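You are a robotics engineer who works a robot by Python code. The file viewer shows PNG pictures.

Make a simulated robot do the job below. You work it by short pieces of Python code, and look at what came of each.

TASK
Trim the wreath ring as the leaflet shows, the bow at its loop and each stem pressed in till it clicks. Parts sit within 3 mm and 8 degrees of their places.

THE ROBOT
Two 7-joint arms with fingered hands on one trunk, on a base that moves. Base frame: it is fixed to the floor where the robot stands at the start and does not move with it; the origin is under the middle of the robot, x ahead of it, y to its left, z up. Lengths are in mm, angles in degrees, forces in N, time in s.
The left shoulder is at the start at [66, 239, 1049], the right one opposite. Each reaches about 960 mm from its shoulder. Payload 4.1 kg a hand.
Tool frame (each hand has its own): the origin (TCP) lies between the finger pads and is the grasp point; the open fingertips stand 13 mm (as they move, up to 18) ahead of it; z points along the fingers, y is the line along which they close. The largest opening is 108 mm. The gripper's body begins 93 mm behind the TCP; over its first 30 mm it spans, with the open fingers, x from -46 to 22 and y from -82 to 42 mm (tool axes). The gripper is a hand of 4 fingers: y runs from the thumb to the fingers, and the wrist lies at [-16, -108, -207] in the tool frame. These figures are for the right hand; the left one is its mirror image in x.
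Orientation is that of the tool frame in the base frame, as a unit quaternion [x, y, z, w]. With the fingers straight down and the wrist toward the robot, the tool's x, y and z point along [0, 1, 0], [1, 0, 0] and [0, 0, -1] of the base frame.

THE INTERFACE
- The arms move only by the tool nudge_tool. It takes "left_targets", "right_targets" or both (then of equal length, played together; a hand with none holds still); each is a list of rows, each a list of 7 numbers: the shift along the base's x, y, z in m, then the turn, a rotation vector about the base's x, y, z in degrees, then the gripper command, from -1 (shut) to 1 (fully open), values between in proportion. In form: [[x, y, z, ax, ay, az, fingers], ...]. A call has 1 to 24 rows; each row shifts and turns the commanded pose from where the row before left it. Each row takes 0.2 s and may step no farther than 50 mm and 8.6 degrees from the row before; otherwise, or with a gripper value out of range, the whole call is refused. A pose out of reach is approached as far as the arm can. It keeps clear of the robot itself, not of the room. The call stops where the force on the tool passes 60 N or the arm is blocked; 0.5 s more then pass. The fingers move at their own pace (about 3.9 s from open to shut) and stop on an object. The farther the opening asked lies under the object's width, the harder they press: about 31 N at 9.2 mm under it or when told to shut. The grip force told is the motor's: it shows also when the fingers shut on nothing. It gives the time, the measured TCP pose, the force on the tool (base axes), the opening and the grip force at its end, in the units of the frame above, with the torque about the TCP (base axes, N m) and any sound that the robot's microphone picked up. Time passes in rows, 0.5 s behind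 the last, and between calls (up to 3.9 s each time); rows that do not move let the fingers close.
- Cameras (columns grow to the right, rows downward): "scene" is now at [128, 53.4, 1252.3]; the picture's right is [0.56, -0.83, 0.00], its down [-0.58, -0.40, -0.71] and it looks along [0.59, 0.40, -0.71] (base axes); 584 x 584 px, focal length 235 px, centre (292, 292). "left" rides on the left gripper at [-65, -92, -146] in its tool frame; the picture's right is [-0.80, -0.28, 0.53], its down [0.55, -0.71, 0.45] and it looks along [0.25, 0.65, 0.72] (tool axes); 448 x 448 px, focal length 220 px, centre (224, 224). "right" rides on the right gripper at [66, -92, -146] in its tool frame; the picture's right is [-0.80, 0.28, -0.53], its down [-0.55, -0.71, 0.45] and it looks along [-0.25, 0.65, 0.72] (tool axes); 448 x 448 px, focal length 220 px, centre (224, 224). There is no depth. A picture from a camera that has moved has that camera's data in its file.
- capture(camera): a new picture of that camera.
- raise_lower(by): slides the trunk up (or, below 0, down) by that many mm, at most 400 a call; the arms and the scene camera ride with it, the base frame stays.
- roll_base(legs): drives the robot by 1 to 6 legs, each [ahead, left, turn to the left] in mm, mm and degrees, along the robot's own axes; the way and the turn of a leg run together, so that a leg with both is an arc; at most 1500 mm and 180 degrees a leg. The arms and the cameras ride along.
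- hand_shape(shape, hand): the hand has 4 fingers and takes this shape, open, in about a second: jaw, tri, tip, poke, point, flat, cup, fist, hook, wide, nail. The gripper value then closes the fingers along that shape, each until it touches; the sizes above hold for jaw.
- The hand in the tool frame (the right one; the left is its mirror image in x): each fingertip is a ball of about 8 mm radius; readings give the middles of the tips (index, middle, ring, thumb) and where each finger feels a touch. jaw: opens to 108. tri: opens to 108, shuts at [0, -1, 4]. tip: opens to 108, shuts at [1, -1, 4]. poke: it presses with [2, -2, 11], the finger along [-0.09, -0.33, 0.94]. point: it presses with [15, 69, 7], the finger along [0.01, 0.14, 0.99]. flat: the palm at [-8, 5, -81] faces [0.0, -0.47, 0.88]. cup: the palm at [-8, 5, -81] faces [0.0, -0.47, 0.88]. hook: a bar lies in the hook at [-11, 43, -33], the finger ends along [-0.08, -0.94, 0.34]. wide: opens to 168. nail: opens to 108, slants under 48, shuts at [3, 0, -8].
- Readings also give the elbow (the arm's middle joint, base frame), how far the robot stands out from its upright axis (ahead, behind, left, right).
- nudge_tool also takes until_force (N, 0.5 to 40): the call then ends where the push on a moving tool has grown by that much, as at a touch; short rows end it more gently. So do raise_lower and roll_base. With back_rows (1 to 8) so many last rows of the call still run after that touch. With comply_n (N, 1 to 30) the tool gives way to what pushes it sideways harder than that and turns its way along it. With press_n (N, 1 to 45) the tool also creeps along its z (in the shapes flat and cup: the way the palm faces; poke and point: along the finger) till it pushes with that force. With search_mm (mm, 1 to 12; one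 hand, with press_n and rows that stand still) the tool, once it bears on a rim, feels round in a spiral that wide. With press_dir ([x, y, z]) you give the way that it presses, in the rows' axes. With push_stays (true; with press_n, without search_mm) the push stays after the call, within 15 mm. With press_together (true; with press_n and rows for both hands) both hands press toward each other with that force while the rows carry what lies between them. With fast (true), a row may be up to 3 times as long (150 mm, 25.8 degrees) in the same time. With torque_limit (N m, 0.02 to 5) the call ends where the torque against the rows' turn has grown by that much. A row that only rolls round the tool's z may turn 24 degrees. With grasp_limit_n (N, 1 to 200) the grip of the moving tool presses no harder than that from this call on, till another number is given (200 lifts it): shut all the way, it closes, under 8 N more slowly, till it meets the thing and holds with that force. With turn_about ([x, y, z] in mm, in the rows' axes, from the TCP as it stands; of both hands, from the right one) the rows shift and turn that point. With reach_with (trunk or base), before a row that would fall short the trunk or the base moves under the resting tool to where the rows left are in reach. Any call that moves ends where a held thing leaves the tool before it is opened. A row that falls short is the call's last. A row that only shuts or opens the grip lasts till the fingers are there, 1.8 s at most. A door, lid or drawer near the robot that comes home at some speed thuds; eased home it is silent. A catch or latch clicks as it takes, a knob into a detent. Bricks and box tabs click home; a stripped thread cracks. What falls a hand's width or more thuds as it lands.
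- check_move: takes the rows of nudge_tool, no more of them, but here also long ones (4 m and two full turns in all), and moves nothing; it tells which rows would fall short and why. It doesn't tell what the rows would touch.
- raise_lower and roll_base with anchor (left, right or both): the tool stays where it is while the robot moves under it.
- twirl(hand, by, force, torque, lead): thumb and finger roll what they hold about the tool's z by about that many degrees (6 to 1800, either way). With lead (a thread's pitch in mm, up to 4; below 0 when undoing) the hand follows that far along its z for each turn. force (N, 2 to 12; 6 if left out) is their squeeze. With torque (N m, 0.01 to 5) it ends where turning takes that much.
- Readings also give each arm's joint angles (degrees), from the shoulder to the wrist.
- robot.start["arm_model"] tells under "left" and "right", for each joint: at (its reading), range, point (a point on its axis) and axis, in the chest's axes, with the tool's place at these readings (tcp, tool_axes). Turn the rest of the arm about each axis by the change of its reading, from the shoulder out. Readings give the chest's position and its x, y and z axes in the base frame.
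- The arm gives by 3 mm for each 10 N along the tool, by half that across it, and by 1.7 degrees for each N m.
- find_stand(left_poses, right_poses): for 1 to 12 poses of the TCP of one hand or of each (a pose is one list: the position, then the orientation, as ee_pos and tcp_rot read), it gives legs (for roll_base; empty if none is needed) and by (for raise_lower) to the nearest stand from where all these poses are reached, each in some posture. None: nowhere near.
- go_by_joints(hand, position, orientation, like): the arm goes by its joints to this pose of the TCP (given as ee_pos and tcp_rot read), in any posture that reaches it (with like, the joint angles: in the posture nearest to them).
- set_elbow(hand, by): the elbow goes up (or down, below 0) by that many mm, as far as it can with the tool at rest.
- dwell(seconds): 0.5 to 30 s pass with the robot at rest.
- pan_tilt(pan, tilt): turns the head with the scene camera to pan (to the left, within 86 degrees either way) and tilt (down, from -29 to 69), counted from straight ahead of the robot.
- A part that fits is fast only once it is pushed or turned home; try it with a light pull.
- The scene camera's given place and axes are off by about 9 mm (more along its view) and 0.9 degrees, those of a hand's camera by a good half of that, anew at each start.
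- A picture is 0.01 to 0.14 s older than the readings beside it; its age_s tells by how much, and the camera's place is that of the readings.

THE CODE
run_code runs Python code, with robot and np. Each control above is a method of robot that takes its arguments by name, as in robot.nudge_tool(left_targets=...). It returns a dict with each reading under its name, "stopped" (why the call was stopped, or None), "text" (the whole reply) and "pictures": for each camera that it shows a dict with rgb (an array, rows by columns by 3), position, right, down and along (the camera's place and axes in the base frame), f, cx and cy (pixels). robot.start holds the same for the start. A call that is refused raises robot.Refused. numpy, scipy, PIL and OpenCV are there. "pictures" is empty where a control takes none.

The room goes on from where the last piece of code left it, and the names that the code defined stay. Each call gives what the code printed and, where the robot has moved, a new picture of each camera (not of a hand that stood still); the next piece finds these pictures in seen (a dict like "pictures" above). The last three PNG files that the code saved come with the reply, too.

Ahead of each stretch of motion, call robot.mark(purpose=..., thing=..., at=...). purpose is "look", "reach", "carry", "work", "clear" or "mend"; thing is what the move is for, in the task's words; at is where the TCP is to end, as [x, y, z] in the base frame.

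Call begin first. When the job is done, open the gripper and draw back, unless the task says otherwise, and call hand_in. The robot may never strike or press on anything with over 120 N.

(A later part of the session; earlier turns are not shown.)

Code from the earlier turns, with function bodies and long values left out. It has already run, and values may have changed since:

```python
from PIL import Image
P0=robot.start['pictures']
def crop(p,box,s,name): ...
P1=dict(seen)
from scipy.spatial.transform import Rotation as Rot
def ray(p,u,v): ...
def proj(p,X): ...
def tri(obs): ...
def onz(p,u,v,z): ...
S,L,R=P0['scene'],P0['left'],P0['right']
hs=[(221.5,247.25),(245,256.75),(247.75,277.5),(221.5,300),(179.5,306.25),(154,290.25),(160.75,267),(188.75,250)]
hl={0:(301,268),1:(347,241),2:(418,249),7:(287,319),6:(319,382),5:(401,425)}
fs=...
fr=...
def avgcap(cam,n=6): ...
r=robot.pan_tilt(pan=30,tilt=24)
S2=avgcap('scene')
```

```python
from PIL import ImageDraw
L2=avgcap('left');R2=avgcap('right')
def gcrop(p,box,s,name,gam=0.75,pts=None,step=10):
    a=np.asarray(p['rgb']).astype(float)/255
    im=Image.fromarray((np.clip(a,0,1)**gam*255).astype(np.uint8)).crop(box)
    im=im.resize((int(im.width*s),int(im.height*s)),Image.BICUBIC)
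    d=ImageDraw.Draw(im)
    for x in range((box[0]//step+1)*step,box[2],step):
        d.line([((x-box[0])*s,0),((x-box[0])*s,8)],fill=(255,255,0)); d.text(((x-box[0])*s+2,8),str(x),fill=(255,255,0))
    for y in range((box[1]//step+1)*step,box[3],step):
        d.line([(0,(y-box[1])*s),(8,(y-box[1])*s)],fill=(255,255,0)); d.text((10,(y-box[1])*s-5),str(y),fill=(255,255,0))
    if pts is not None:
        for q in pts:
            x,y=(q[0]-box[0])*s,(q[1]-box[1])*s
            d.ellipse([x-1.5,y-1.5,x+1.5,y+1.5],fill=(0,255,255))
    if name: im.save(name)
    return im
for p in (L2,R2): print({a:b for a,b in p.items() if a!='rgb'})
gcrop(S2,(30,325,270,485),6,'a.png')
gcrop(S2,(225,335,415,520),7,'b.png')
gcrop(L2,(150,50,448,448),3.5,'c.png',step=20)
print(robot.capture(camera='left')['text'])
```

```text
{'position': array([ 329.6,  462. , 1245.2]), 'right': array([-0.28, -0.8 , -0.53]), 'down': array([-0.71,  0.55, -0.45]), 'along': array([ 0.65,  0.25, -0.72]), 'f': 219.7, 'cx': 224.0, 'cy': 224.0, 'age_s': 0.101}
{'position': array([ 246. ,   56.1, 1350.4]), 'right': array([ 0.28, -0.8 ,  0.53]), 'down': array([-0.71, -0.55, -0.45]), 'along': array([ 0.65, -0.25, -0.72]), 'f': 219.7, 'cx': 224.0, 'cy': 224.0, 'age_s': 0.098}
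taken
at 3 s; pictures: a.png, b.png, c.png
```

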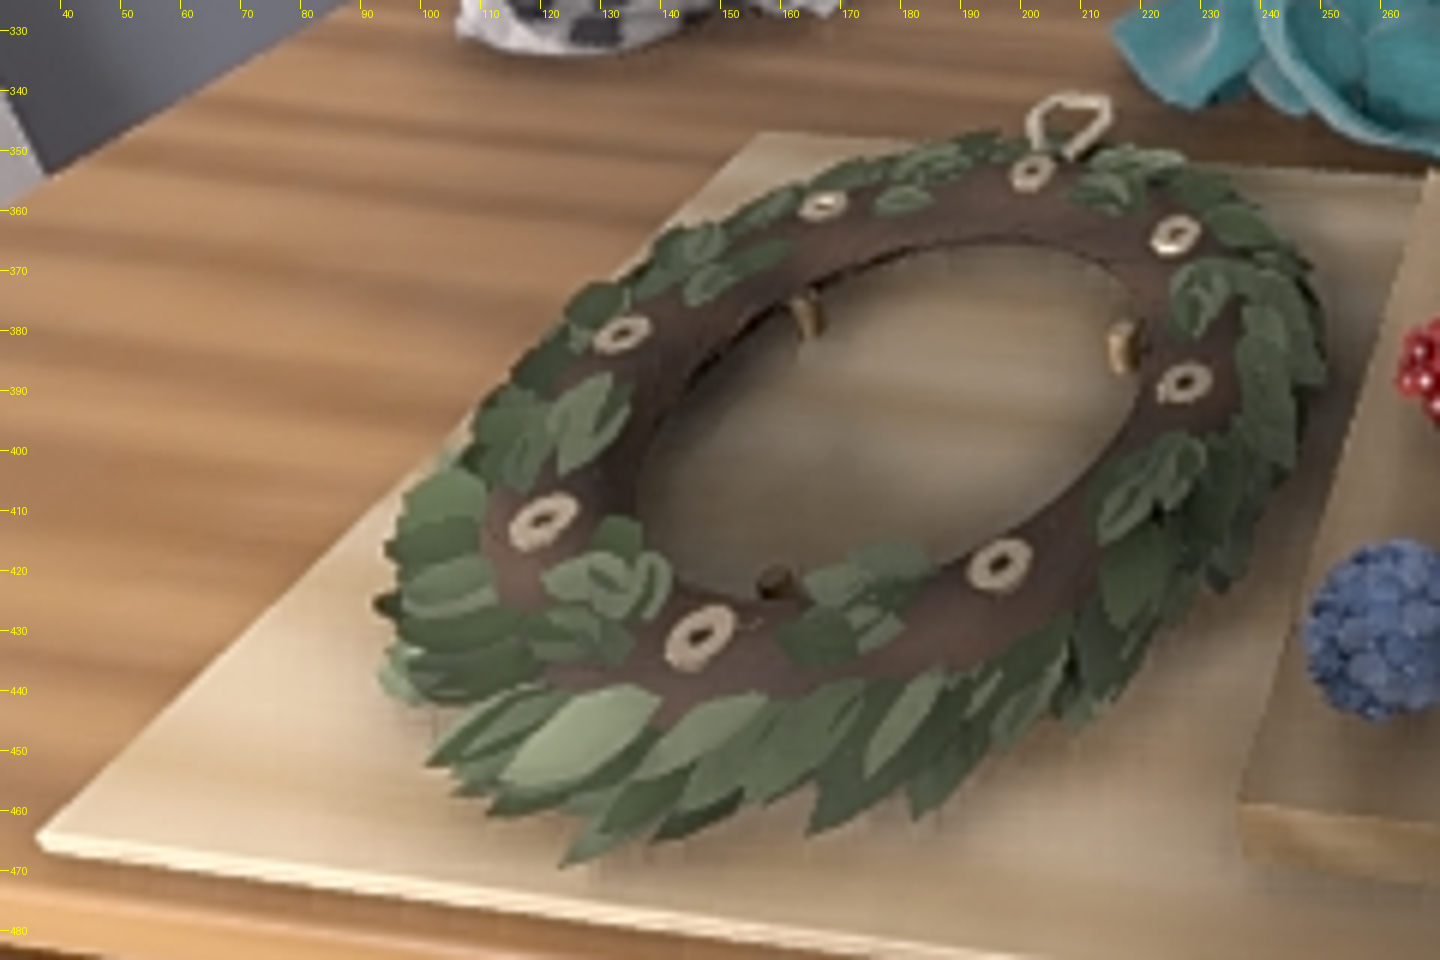

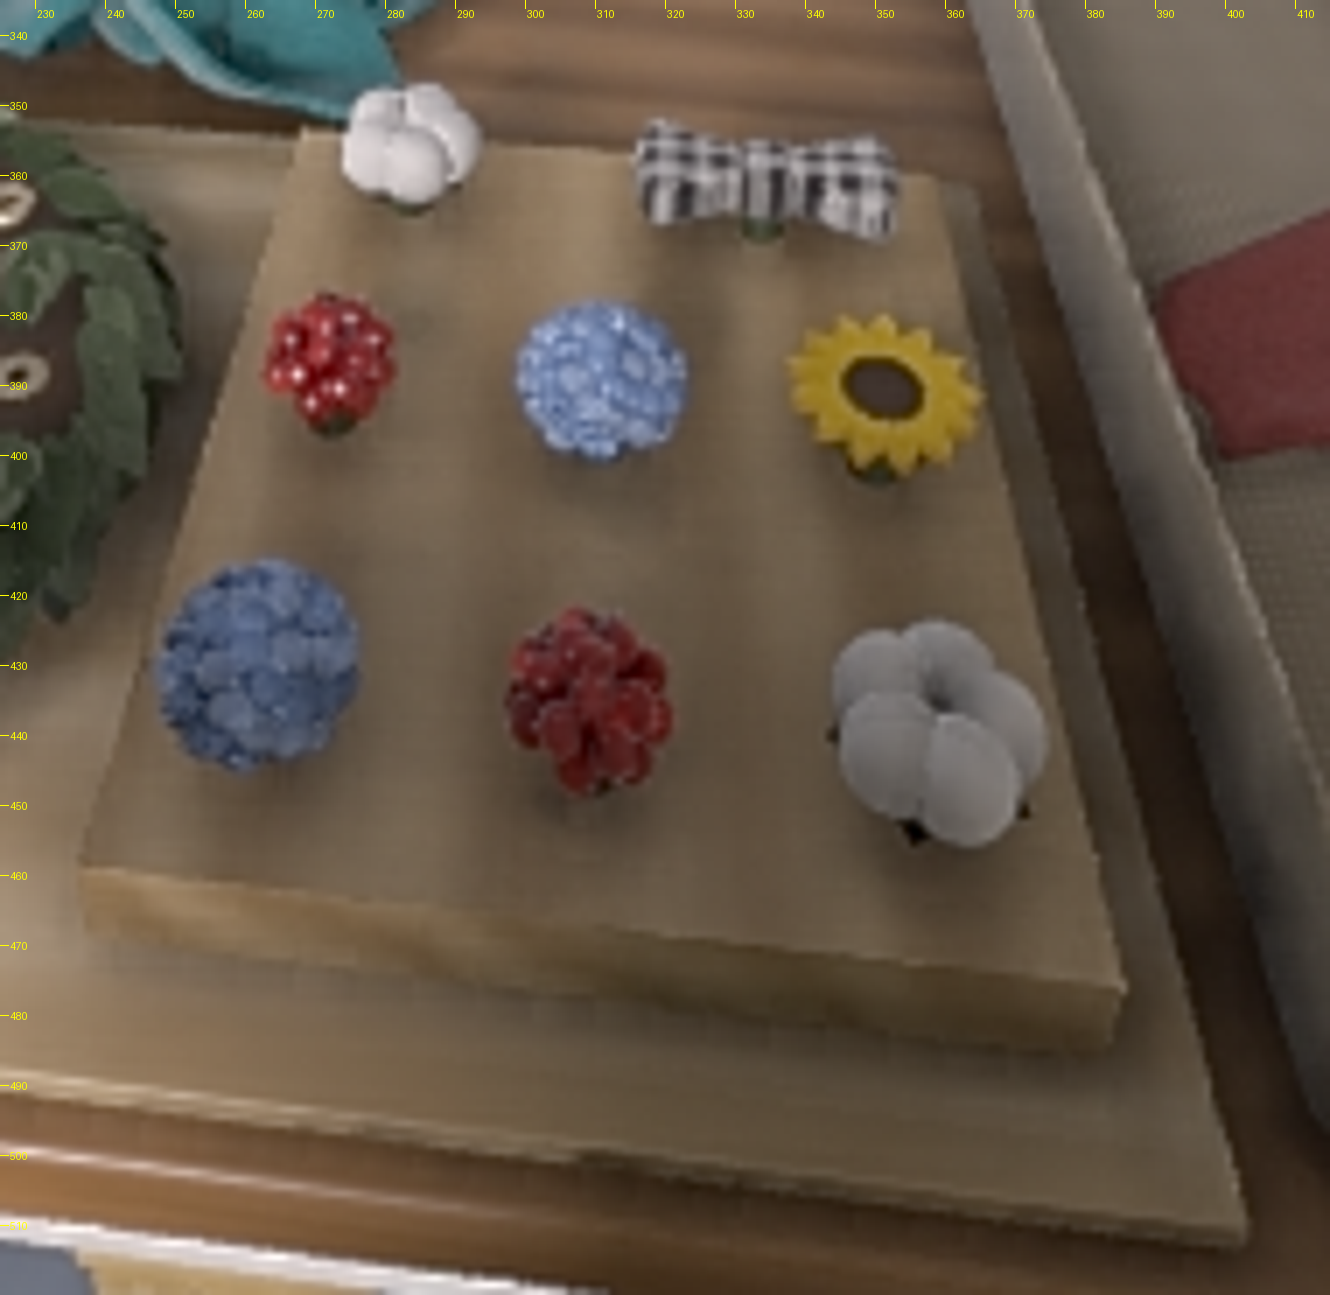

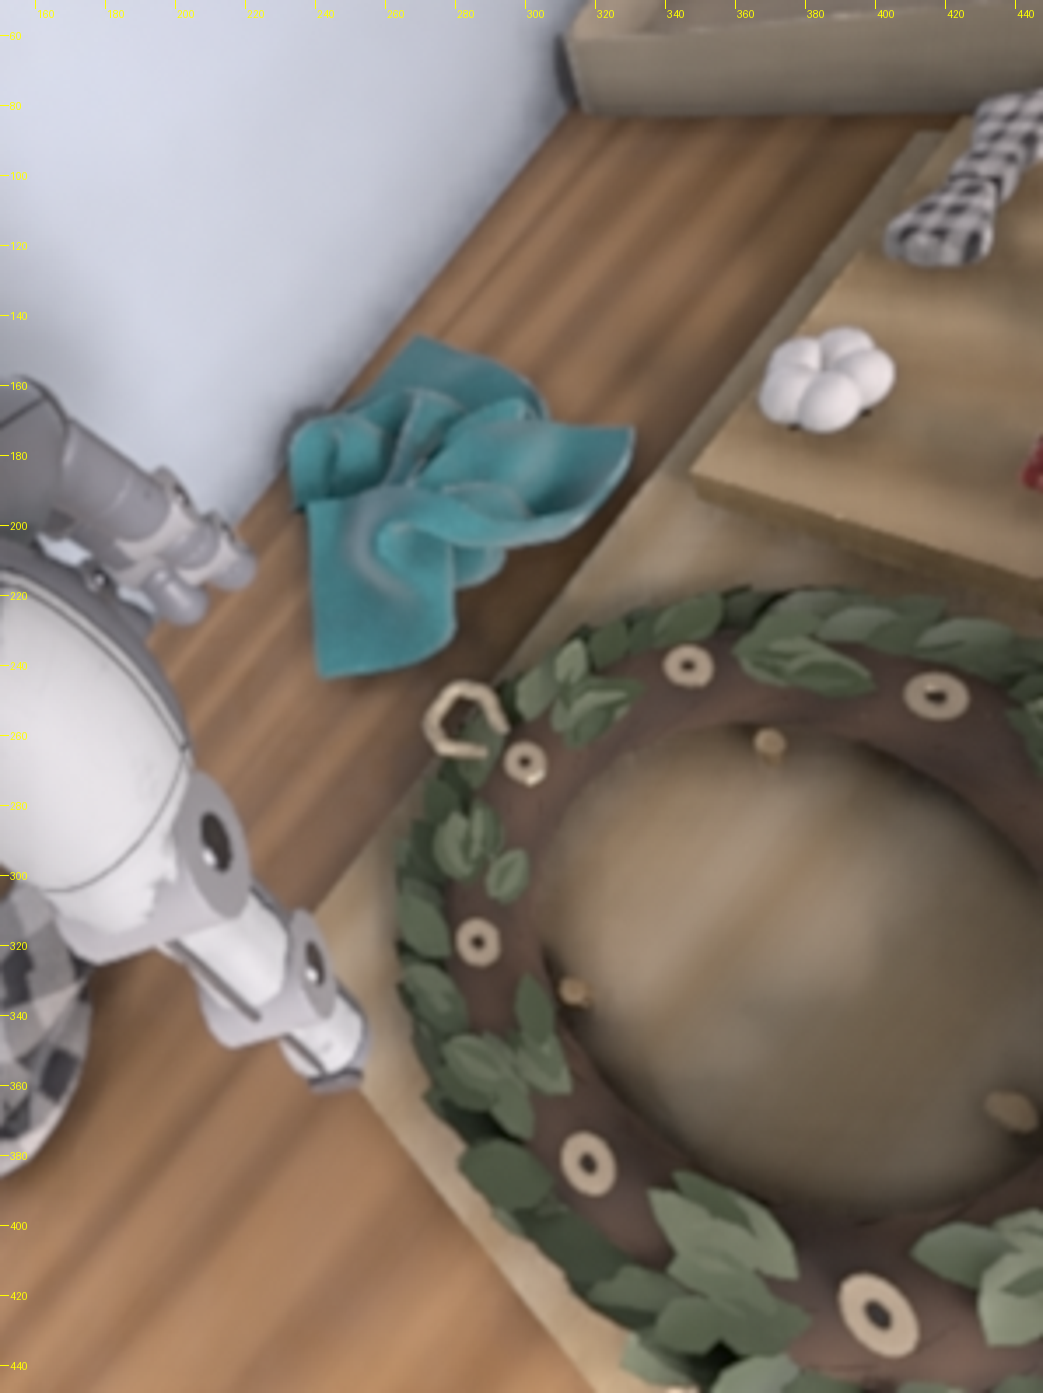

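```python
from scipy.optimize import least_squares
PICS={'S0':('scene',S),'S1':('scene',P1['scene']),'S2':('scene',S2),'L2':('left',L2),'R2':('right',R2)}
OBS=[]
def add(pic,d,sig=0.5):
    for k,v in d.items(): OBS.append((pic,k,v[0],v[1],sig))
add('S0',{f'H{i}':hs[i] for i in range(8)})
add('S0',{'kBL':(285.75,250),'kFL':(258.5,331),'kFR':(387.5,351.75),'kBR':(376.5,259.75),'bFR':(398.25,375),'bBL':(178,240.25),'sun':(366.25,284)},0.7)
add('S1',{'kBL':(88.3,516.5),'kBR':(221.8,472),'bBR':(230.2,470.3),'sun':(209,525.8)},0.7)
add('S2',{'H0':(202,353.7),'H1':(225.8,364),'H2':(227.3,388.8),'H3':(196.5,419.2),'H4':(146.5,431.2),'H5':(120.5,411.8),'H6':(133.5,380.5),'H7':(167,359.2)},0.4)
add('S2',{'bFL':(36,464.3),'bBL':(157,346.8),'kBL':(268.1,353.3),'kBR':(358.7,360.1),'kFL':(236.3,458.1),'kFR':(386,476.6),'bFR':(403.4,510.1),'bBR':(364.4,361.7),'sun':(351,390.4)},0.6)
add('L2',{'H0':(300,267.7),'H1':(346.6,240),'H2':(417.7,248.9),'H7':(286.6,319.1),'H6':(318,382.3),'H5':(401.1,425.7)},0.4)
add('L2',{'kBL':(346.9,184.9),'bBR':(412,87.7),'kBR':(425.4,83.4)},0.8)
add('R2',{'kBL':(41.2,137.2),'kBR':(150,173.7),'kFR':(136.5,270.5),'bFR':(142.2,288),'bBR':(155.8,175),'sun':(130.2,205.3)},0.7)
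CAMS=['scene','left','right']
CAL={c:np.zeros(8) for c in CAMS}
def axes(p):
    A=np.array([p['right'],p['down'],p['along']]).T
    U,_,Vt=np.linalg.svd(A);return U@Vt
def cpose(p,c):
    A=axes(p);return np.array(p['position'])+A@c[:3],A@Rot.from_rotvec(np.radians(c[3:6])).as_matrix()
def cproj(p,c,X):
    o,A=cpose(p,c);d=(np.array(X,float)-o)@A
    xy=d[...,:2]/d[...,2:3];r2=(xy**2).sum(-1,keepdims=True)
    return np.array([p['cx'],p['cy']])+p['f']*(1+c[7])*xy*(1+c[6]*r2)
def cray(p,c,u,v):
    o,A=cpose(p,c);xd=(np.array([u,v])-[p['cx'],p['cy']])/(p['f']*(1+c[7]));x=xd.copy()
    for i in range(20): x=xd/(1+c[6]*(x@x))
    d=A@np.r_[x,1];return o,d/np.linalg.norm(d)
def conz(p,c,u,v,z):
    o,d=cray(p,c,u,v);return o+d*(z-o[2])/d[2]
PT={}
def ba(sk=0.05,sf=0.01,verbose=True,extra=None):
    names=sorted({o[1] for o in OBS})
    for n in names:
        if n not in PT:
            o=[q for q in OBS if q[1]==n][0];PT[n]=onz(PICS[o[0]][1],o[2],o[3],880)
    x0=np.r_[np.concatenate([CAL[c] for c in CAMS]),np.concatenate([PT[n] for n in names])]
    grp={}
    for o in OBS: grp.setdefault(o[0],[]).append(o)
    def un(x): return {c:x[8*i:8*i+8] for i,c in enumerate(CAMS)},{n:x[24+3*i:27+3*i] for i,n in enumerate(names)}
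    def res(x):
        cal,pt=un(x);r=[]
        for pic,os_ in grp.items():
            c,p=PICS[pic]
            r.append(((cproj(p,cal[c],[pt[o[1]] for o in os_])-[[o[2],o[3]] for o in os_])/np.array([[o[4]] for o in os_])).ravel())
        for c in CAMS:
            k=1 if c=='scene' else .6
            r.append(cal[c]/np.array([5*k,5*k,8*k,.6*k,.6*k,.6*k,sk,sf]))
        for g in ('H','k','b'):
            z=np.array([pt[n][2] for n in names if n[0]==g and (n[1].isupper() or n[1].isdigit())]);r.append((z-z.mean())/(1.0 if g=='H' else .5))
        if extra: r.append(extra(cal,pt))
        return np.concatenate(r)
    s=least_squares(res,x0,loss='soft_l1',f_scale=2,x_scale='jac');cal,pt=un(s.x);CAL.update(cal);PT.update(pt)
    if verbose:
        print('cost',s.cost)
        sd=np.sqrt(np.diag(np.linalg.pinv(s.jac.T@s.jac)));sc,sp=un(sd)
        for c in CAMS: print(c,cal[c][:6],np.round(cal[c][6:],4).tolist(),'sd',sc[c][:6])
        for n in names: print(n,pt[n],sp[n],[(o[0],np.round(cproj(PICS[o[0]][1],cal[PICS[o[0]][0]],pt[n])-o[2:4],1).tolist()) for o in OBS if o[1]==n])
ba(1e-5,1e-5)
ba()
```

```text
cost 10.937574733526503
scene [ 8.59  0.8  17.1   0.52  0.57 -0.08] [0.0, 0.0] sd [2.54 2.06 1.52 0.21 0.21 0.08]
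left [-0.36  2.46 -0.87  0.03  0.03 -0.09] [0.0, -0.0] sd [2.69 2.5  3.17 0.26 0.32 0.2 ]
right [-1.11  2.   -2.19 -0.17 -0.02 -0.1 ] [-0.0, -0.0] sd [2.27 2.55 3.17 0.26 0.27 0.26]
H0 [471.77 491.6  895.69] [3.98 3.8  4.65] [('S0', [-0.2, -0.3]), ('S2', [0.0, -0.2]), ('L2', [0.1, 0.0])]
H1 [473.35 410.97 896.26] [3.89 3.2  4.6 ] [('S0', [0.0, 0.1]), ('S2', [0.2, -0.3]), ('L2', [0.1, 0.2])]
H2 [417.21 352.58 896.75] [3.44 2.8  4.54] [('S0', [-0.1, 0.3]), ('S2', [0.2, -0.1]), ('L2', [-0.0, 0.1])]
H3 [336.38 350.94 896.34] [2.98 3.   4.67] [('S0', [-0.1, -0.1]), ('S2', [0.0, 0.0])]
H4 [277.89 406.66 896.34] [2.66 3.4  4.67] [('S0', [-0.3, -0.1]), ('S2', [0.1, 0.1])]
H5 [276.52 487.24 896.42] [2.74 3.6  4.5 ] [('S0', [-0.0, 0.2]), ('S2', [-0.0, -0.1]), ('L2', [-0.0, -0.0])]
H6 [332.59 545.98 896.49] [3.06 4.12 4.6 ] [('S0', [-0.0, -0.2]), ('S2', [0.0, 0.2]), ('L2', [-0.0, -0.0])]
H7 [413.34 547.67 896.51] [3.6  4.22 4.66] [('S0', [-0.1, 0.2]), ('S2', [0.1, -0.0]), ('L2', [-0.0, -0.0])]
bBL [456.26 666.55 861.45] [4.76 6.86 5.29] [('S0', [-0.3, 0.1]), ('S2', [0.2, -0.0])]
bBR [689.61 130.91 861.43] [5.96 2.32 5.25] [('S1', [0.0, 0.2]), ('S2', [-0.4, 0.1]), ('L2', [0.1, -0.1]), ('R2', [0.5, -0.3])]
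bFL [164.01 540.02 861.45] [2.53 5.24 5.29] [('S2', [-0.0, -0.0])]
bFR [399.27   4.04 861.47] [3.51 1.98 5.28] [('S0', [0.1, 0.3]), ('S2', [-0.0, -0.0]), ('R2', [-0.1, -0.3])]
kBL [562.75 350.54 888.99] [4.6  3.07 4.75] [('S0', [0.2, 0.2]), ('S1', [-0.2, -0.2]), ('S2', [0.1, 0.2]), ('L2', [-0.3, -0.4]), ('R2', [-0.3, 0.4])]
kBR [654.44 139.65 889.04] [5.42 2.24 4.77] [('S0', [-0.1, 0.5]), ('S1', [0.1, 0.1]), ('S2', [-0.2, -0.1]), ('L2', [-0.3, -0.3]), ('R2', [0.2, 0.1])]
kFL [323.63 245.34 888.97] [2.92 2.5  4.79] [('S0', [-0.3, -0.6]), ('S2', [0.2, 0.3])]
kFR [414.04  34.58 888.94] [3.49 1.9  4.78] [('S0', [0.5, -0.4]), ('S2', [-0.1, -0.0]), ('R2', [-0.3, 0.4])]
sun [520.1  121.62 918.77] [5.84 2.35 6.2 ] [('S0', [-0.1, 0.3]), ('S1', [-0.3, -0.2]), ('S2', [0.2, 0.0]), ('R2', [0.0, -0.0])]
cost 10.287728758597947
scene [ 9.29  1.   13.48  0.49  0.5  -0.07] [0.0023, 0.0067] sd [3.07 2.39 3.8  0.24 0.23 0.08]
left [-0.31  2.51 -0.34  0.03  0.03 -0.06] [0.0003, -0.0022] sd [2.75 2.55 3.77 0.27 0.33 0.21]
right [-1.04  2.31 -1.54 -0.2  -0.   -0.12] [-0.0012, -0.0018] sd [2.41 2.63 4.22 0.27 0.27 0.27]
H0 [471.85 491.67 895.04] [4.22 3.88 5.03] [('S0', [-0.2, -0.4]), ('S2', [0.0, -0.2]), ('L2', [0.1, 0.0])]
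H1 [473.36 410.92 895.67] [4.14 3.29 4.96] [('S0', [0.1, 0.1]), ('S2', [0.2, -0.3]), ('L2', [0.1, 0.2])]
H2 [417.16 352.51 896.15] [3.65 2.86 4.91] [('S0', [-0.1, 0.3]), ('S2', [0.2, -0.1]), ('L2', [-0.0, 0.1])]
H3 [336.13 350.88 895.72] [3.16 3.05 5.05] [('S0', [-0.1, 0.0]), ('S2', [0.0, -0.0])]
H4 [277.56 406.7  895.71] [2.85 3.45 5.05] [('S0', [-0.3, 0.0]), ('S2', [0.1, 0.0])]
H5 [276.41 487.47 895.72] [2.92 3.72 4.94] [('S0', [0.0, 0.2]), ('S2', [0.0, -0.1]), ('L2', [0.0, 0.0])]
H6 [332.55 546.22 895.84] [3.25 4.23 5.  ] [('S0', [-0.1, -0.2]), ('S2', [-0.0, 0.2]), ('L2', [-0.0, -0.0])]
H7 [413.4  547.87 895.83] [3.82 4.32 5.05] [('S0', [-0.2, 0.2]), ('S2', [0.0, -0.0]), ('L2', [-0.0, -0.1])]
bBL [456.02 665.47 861.43] [5.14 7.24 5.93] [('S0', [-0.3, -0.0]), ('S2', [0.2, 0.1])]
bBR [689.28 130.82 861.41] [6.61 2.43 5.9 ] [('S1', [-0.0, 0.2]), ('S2', [-0.2, 0.1]), ('L2', [0.1, -0.2]), ('R2', [0.5, -0.4])]
bFL [163.88 539.42 861.43] [2.99 5.56 5.93] [('S2', [0.0, -0.0])]
bFR [398.82   3.5  861.45] [4.1  2.28 5.93] [('S0', [0.1, 0.3]), ('S2', [-0.0, -0.0]), ('R2', [-0.0, -0.3])]
kBL [562.63 350.38 888.73] [5.07 3.19 5.25] [('S0', [0.2, 0.1]), ('S1', [-0.4, -0.2]), ('S2', [0.1, 0.2]), ('L2', [-0.3, -0.4]), ('R2', [-0.1, 0.3])]
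kBR [654.19 139.54 888.79] [5.95 2.34 5.3 ] [('S0', [-0.0, 0.4]), ('S1', [0.1, 0.2]), ('S2', [-0.1, -0.0]), ('L2', [-0.3, -0.3]), ('R2', [0.1, 0.1])]
kFL [323.08 244.83 888.72] [3.22 2.59 5.29] [('S0', [-0.3, -0.5]), ('S2', [0.2, 0.2])]
kFR [413.69  34.   888.68] [3.96 2.19 5.29] [('S0', [0.4, -0.3]), ('S2', [-0.1, -0.0]), ('R2', [-0.3, 0.4])]
sun [519.35 121.23 918.85] [6.15 2.52 6.52] [('S0', [-0.1, 0.3]), ('S1', [-0.2, -0.3]), ('S2', [0.2, 0.0]), ('R2', [-0.1, 0.1])]
at 3 s; pictures: none, as the robot has not moved
```

```python
ba(1e-5,1e-5,False)
import cv2
from scipy.ndimage import map_coordinates
def pj(pic,X): c,p=PICS[pic];return cproj(p,CAL[c],X)
def oz(pic,u,v,z): c,p=PICS[pic];return conz(p,CAL[c],u,v,z)
def ctri(obs):
    A=np.zeros((3,3));b=np.zeros(3)
    for pic,u,v in obs:
        c,p=PICS[pic];o,d=cray(p,CAL[c],u,v);M=np.eye(3)-np.outer(d,d);A+=M;b+=M@o
    X=np.linalg.solve(A,b)
    return X,[np.round(pj(pic,X)-[u,v],1).tolist() for pic,u,v in obs]
s2={'cotA':(411,144),'bow':(765,180),'berA':(330,360),'bluA':(602,380),'bluB':(259,665),'berB':(589,700),'cotB':(939,733)}
r2={'cotA':(369,174),'bow':(738,303),'berA':(230,386),'bluA':(527,458),'bluB':(100,661),'berB':(447,718),'cotB':(733,762)}
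s0={'cotA':(767,165),'bow':(968,192),'berA':(720,268),'bluA':(868,284),'bluB':(681,400),'berB':(852,425),'cotB':(1034,449)}
for k in s2:
    o=[('S2',225+s2[k][0]/7,335+s2[k][1]/7),('R2',r2[k][0]/6,120+r2[k][1]/6),('S0',110+s0[k][0]/4,210+s0[k][1]/4)]
    if k=='cotA': o.append(('L2',150+827/3.5,50+379/3.5))
    if k=='bow': o.append(('L2',150+983/3.5,50+175/3.5))
    print(k,*ctri(o))
def rect(pic,C,e1,e2,half=20,s=8,gam=.75,grid=None):
    hx,hy=(half,half) if np.isscalar(half) else half
    a,b=np.meshgrid((np.arange(int(2*hx*s))+.5)/s-hx,(np.arange(int(2*hy*s))+.5)/s-hy)
    X=np.array(C)+a[...,None]*e1+b[...,None]*e2
    uv=pj(pic,X);im=np.asarray(PICS[pic][1]['rgb']).astype(float)
    out=np.stack([map_coordinates(im[...,k],[uv[...,1]-.5,uv[...,0]-.5],order=3) for k in range(3)],-1)
    out=(np.clip(out/255,0,1)**gam*255).astype(np.uint8)
    if grid:
        for x in np.arange(-(hx//grid)*grid,hx,grid):
            for y in np.arange(-(hy//grid)*grid,hy,grid):
                cv2.circle(out,(int((x+hx)*s),int((y+hy)*s)),2 if (x==0 and y==0) else 1,(255,0,255) if (x==0 or y==0) else (0,255,255),-1)
    return out
TH=23.6
eF=np.array([np.cos(np.radians(TH)),np.sin(np.radians(TH)),0]);eR=np.array([eF[1],-eF[0],0]);eZ=np.array([0,0,1.])
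Image.fromarray(np.vstack([np.hstack([rect(pic,PT[f'H{i}'],eR,-eF,15,6) for i in range(8)]) for pic in ('S0','S2','L2')])).save('a.png')
```

```text
cotA [546.69 293.34 916.86] [[-0.0, -0.2], [0.1, 0.3], [-0.2, 0.1], [-0.2, -0.3]]
bow [594.92 184.07 912.69] [[-0.2, -0.4], [0.5, -0.2], [-0.1, 0.3], [0.4, 0.5]]
berA [456.05 265.6  913.47] [[0.0, -0.2], [0.2, 0.2], [-0.1, 0.1]]
bluA [486.5  193.12 915.93] [[-0.1, -0.3], [0.1, 0.1], [-0.0, 0.2]]
bluB [368.88 227.77 913.76] [[-0.2, -0.4], [0.4, 0.2], [-0.1, 0.1]]
berB [399.99 155.46 913.81] [[-0.0, -0.3], [0.0, 0.1], [-0.0, 0.1]]
cotB [431.43  82.56 915.53] [[-0.2, -0.4], [0.2, 0.2], [-0.1, 0.2]]
at 3 s; pictures: a.png
```

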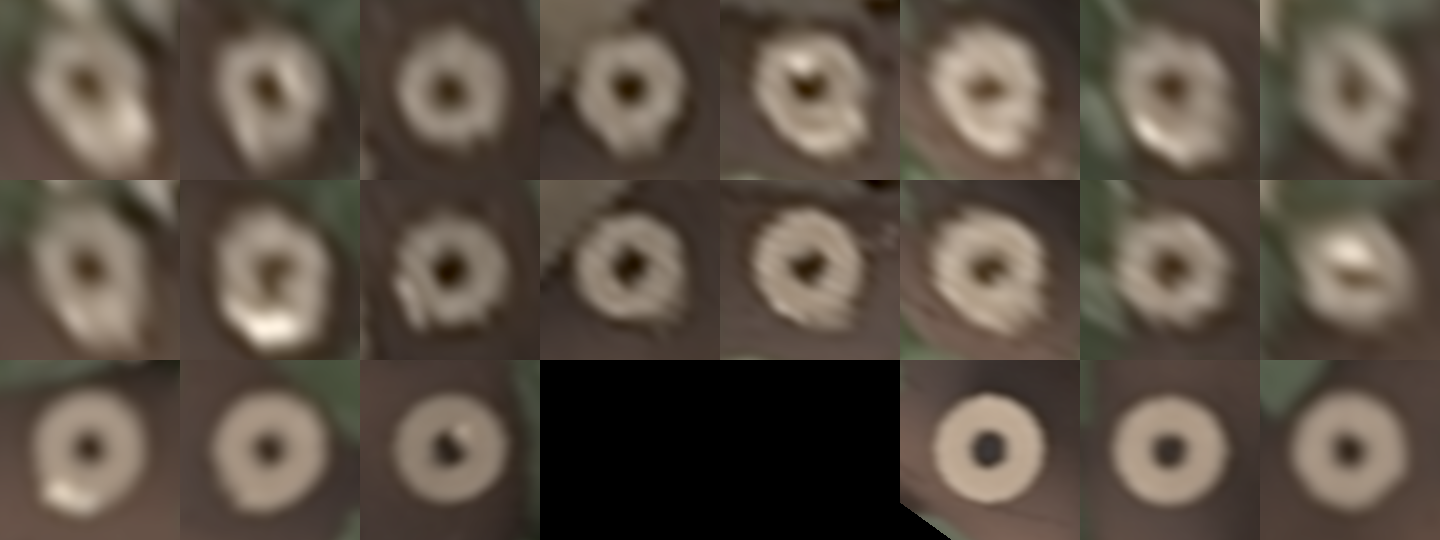

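```python
PART={'bow':np.array([594.9,184.1,912.7]),'cotA':np.array([546.7,293.3,916.5]),'cotB':np.array([431.4,82.6,916]),'berA':np.array([456,265.6,913.5]),'berB':np.array([400,155.5,913.8]),'bluA':np.array([486.5,193.1,915]),'bluB':np.array([368.9,227.8,914.5]),'sun':np.array([520.1,121.6,918.8])}
def face(pic,X,half=30,s=6,grid=10):
    c,p=PICS[pic];o,_=cpose(p,CAL[c]);d=X-o;d/=np.linalg.norm(d)
    e1=np.cross(d,eZ);e1/=np.linalg.norm(e1);e2=np.cross(d,e1)
    im=rect(pic,X,e1,e2,half,s,gam=.6,grid=grid)
    cv2.putText(im,'%s el%.0f az%.0f'%(pic,-np.degrees(np.arcsin(d[2])),np.degrees(np.arctan2(d[1],d[0]))),(3,12),0,.4,(255,255,0));return im
Image.fromarray(np.vstack([np.hstack([face(pic,PART[k],(42,30) if k=='bow' else 30,5) for k in ['bow','cotA','berA','bluA','sun']]) for pic in ('S0','S2','S1','R2')])).save('a.png')
Image.fromarray(np.vstack([np.hstack([rect(pic,PART['bow'],eR,-eF,(50,35),7,.6,10) for pic in pp]) for pp in (('S2','S1'),('R2','L2'))])).save('b.png')
Rdown=Rot.from_matrix(np.array([[0,1,0],[1,0,0],[0,0,-1.]]).T)
def Ryaw(y): return Rot.from_euler('z',y,degrees=True)*Rdown
cur=np.array(r['left_ee_pos'])
for yaw in (23.6,0,-20):
  for k,X in list(PART.items())+[(f'H{i}',PT[f'H{i}']+[0,0,25]) for i in range(8)]:
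    c=robot.check_move(left_targets=[[*((X-cur)/1000),0,0,yaw,0]])
    print(yaw,k,c['text'][:200])
```

```text
ure of the arm reaches the last pose; with reach_with the robot lo
23.6 H0 every row is in reach
left fingertips at the last pose, as now bent (base frame): [[531.0, 507.0, 918.0], [524.0, 525.0, 918.0], [517.0, 542.0, 922.0], [412.0, 473.0, 920.0]]
23.6 H1 every row is in reach
left fingertips at the last pose, as now bent (base frame): [[532.0, 427.0, 918.0], [525.0, 445.0, 918.0], [518.0, 461.0, 922.0], [414.0, 393.0, 920.0]]
23.6 H2 left hand would fall short: row 1 (row 1: joint 4 at its end (1 is at the shoulder); short by 109.0 mm and 10.0 degrees; another posture of the arm reaches the last pose; with reach_with the robot loo
23.6 H3 left hand would fall short: row 1 (row 1: joint 4 at its end (1 is at the shoulder); short by 151.0 mm and 14.0 degrees; the last pose is in reach with the trunk moved by -50.0 mm; with reach_with the
23.6 H4 left hand would fall short: row 1 (row 1: joint 4 at its end (1 is at the shoulder); short by 147.0 mm and 14.0 degrees; the last pose is in reach with the trunk moved by -50.0 mm; with reach_with the
23.6 H5 left hand would fall short: row 1 (row 1: joint 1, 4 at its end (1 is at the shoulder); short by 104.0 mm and 10.0 degrees; another posture of the arm reaches the last pose; with reach_with the robot 
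23.6 H6 left hand would fall short: row 1 (row 1: joint 1, 4 at its end (1 is at the shoulder); short by 13.0 mm and 2.0 degrees; another posture of the arm reaches the last pose; with reach_with the robot lo
23.6 H7 every row is in reach
left fingertips at the last pose, as now bent (base frame): [[472.0, 564.0, 918.0], [465.0, 581.0, 918.0], [458.0, 598.0, 922.0], [354.0, 529.0, 921.0]]
0 bow left hand would fall short: row 1 (row 1: joint 1, 2 at its end (1 is at the shoulder); short by 7.0 mm and 0.0 degrees; another posture of the arm reaches the last pose; with reach_with the robot loo
0 cotA every row is in reach
left fingertips at the last pose, as now bent (base frame): [[607.0, 284.0, 913.0], [608.0, 303.0, 913.0], [608.0, 321.0, 917.0], [485.0, 300.0, 916.0]]
0 cotB left hand would fall short: row 1 (row 1: joint 4 at its end (1 is at the shoulder); short by 306.0 mm and 0.0 degrees; another posture of the arm reaches the last pose; with reach_with the robot look
0 berA left hand would fall short: row 1 (row 1: joint 1, 4 at its end (1 is at the shoulder); short by 126.0 mm and 0.0 degrees; another posture of the arm reaches the last pose; with reach_with the robot l
0 berB left hand would fall short: row 1 (row 1: joint 4 at its end (1 is at the shoulder); short by 260.0 mm and 0.0 degrees; another posture of the arm reaches the last pose; with reach_with the robot look
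0 bluA left hand would fall short: row 1 (row 1: joint 1, 4 at its end (1 is at the shoulder); short by 156.0 mm and 0.0 degrees; another posture of the arm reaches the last pose; with reach_with the robot l
0 bluB left hand would fall short: row 1 (row 1: joint 4 at its end (1 is at the shoulder); short by 215.0 mm and 0.0 degrees; the last pose is in reach with the trunk moved by -50.0 mm; with reach_with the 
0 sun left hand would fall short: row 1 (row 1: joint 1, 2 at its end (1 is at the shoulder); short by 24.0 mm and 0.0 degrees; another posture of the arm reaches the last pose; with reach_with the robot lo
0 H0 every row is in reach
left fingertips at the last pose, as now bent (base frame): [[532.0, 482.0, 918.0], [533.0, 501.0, 918.0], [533.0, 519.0, 922.0], [410.0, 498.0, 920.0]]
0 H1 every row is in reach
left fingertips at the last pose, as now bent (base frame): [[534.0, 402.0, 918.0], [535.0, 421.0, 918.0], [535.0, 439.0, 922.0], [412.0, 418.0, 920.0]]
0 H2 left hand would fall short: row 1 (row 1: joint 4 at its end (1 is at the shoulder); short by 93.0 mm and 0.0 degrees; another posture of the arm reaches the last pose; with reach_with the robot looks
0 H3 left hand would fall short: row 1 (row 1: joint 4 at its end (1 is at the shoulder); short by 139.0 mm and 0.0 degrees; another posture of the arm reaches the last pose; with reach_with the robot look
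0 H4 left hand would fall short: row 1 (row 1: joint 4 at its end (1 is at the shoulder); short by 133.0 mm and 0.0 degrees; another posture of the arm reaches the last pose; with reach_with the robot look
0 H5 left hand would fall short: row 1 (row 1: joint 4 at its end (1 is at the shoulder); short by 81.0 mm and 0.0 degrees; another posture of the arm reaches the last pose; with reach_with the robot looks
0 H6 every row is in reach
left fingertips at the last pose, as now bent (base frame): [[393.0, 537.0, 918.0], [394.0, 556.0, 918.0], [394.0, 574.0, 922.0], [271.0, 553.0, 921.0]]
0 H7 every row is in reach
left fingertips at the last pose, as now bent (base frame): [[474.0, 538.0, 918.0], [475.0, 557.0, 918.0], [475.0, 575.0, 922.0], [352.0, 554.0, 921.0]]
-20 bow every row is in reach
left fingertips at the last pose, as now bent (base frame): [[648.0, 154.0, 910.0], [656.0, 172.0, 910.0], [662.0, 189.0, 914.0], [539.0, 211.0, 912.0]]
-20 cotA every row is in reach
left fingertips at the last pose, as now bent (base frame): [[600.0, 264.0, 913.0], [608.0, 281.0, 913.0], [614.0, 298.0, 917.0], [491.0, 320.0, 916.0]]
-20 cotB left hand would fall short: row 1 (row 1: joint 4 at its end (1 is at the shoulder); short by 293.0 mm and 12.0 degrees; another posture of the arm reaches the last pose; with reach_with the robot loo
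-20 berA left hand would fall short: row 1 (row 1: joint 1, 4 at its end (1 is at the shoulder); short by 93.0 mm and 6.0 degrees; another posture of the arm reaches the last pose; with reach_with the robot lo
-20 berB left hand would fall short: row 1 (row 1: joint 4 at its end (1 is at the shoulder); short by 247.0 mm and 12.0 degrees; another posture of the arm reaches the last pose; with reach_with the robot loo
-20 bluA left hand would fall short: row 1 (row 1: joint 1, 4 at its end (1 is at the shoulder); short by 98.0 mm and 4.0 degrees; another posture of the arm reaches the last pose; with reach_with the robot lo
-20 bluB left hand would fall short: row 1 (row 1: joint 4 at its end (1 is at the shoulder); short by 197.0 mm and 11.0 degrees; another posture of the arm reaches the last pose; with reach_with the robot loo
-20 sun every row is in reach
left fingertips at the last pose, as now bent (base frame): [[574.0, 92.0, 916.0], [581.0, 109.0, 916.0], [587.0, 126.0, 920.0], [464.0, 149.0, 918.0]]
-20 H0 every row is in reach
left fingertips at the last pose, as now bent (base frame): [[525.0, 462.0, 918.0], [533.0, 479.0, 918.0], [539.0, 496.0, 922.0], [416.0, 519.0, 920.0]]
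-20 H1 every row is in reach
left fingertips at the last pose, as now bent (base frame): [[527.0, 381.0, 918.0], [534.0, 399.0, 918.0], [540.0, 416.0, 922.0], [418.0, 438.0, 920.0]]
-20 H2 left hand would fall short: row 1 (row 1: joint 1, 4 at its end (1 is at the shoulder); short by 50.0 mm and 4.0 degrees; another posture of the arm reaches the last pose; with reach_with the robot lo
-20 H3 left hand would fall short: row 1 (row 1: joint 4 at its end (1 is at the shoulder); short by 118.0 mm and 9.0 degrees; another posture of the arm reaches the last pose; with reach_with the robot look
-20 H4 left hand would fall short: row 1 (row 1: joint 4 at its end (1 is at the shoulder); short by 113.0 mm and 9.0 degrees; another posture of the arm reaches the last pose; with reach_with the robot look
-20 H5 left hand would fall short: row 1 (row 1: joint 1, 4 at its end (1 is at the shoulder); short by 23.0 mm and 2.0 degrees; another posture of the arm reaches the last pose; with reach_with the robot lo
-20 H6 every row is in reach
left fingertips at the last pose, as now bent (base frame): [[386.0, 516.0, 918.0], [394.0, 534.0, 918.0], [400.0, 551.0, 922.0], [277.0, 573.0, 921.0]]
-20 H7 every row is in reach
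left fingertips at the last pose, as now bent (base frame): [[467.0, 518.0, 918.0], [474.0, 536.0, 918.0], [480.0, 552.0, 922.0], [358.0, 575.0, 921.0]]
at 3 s; pictures: scene, a.png, b.png
```

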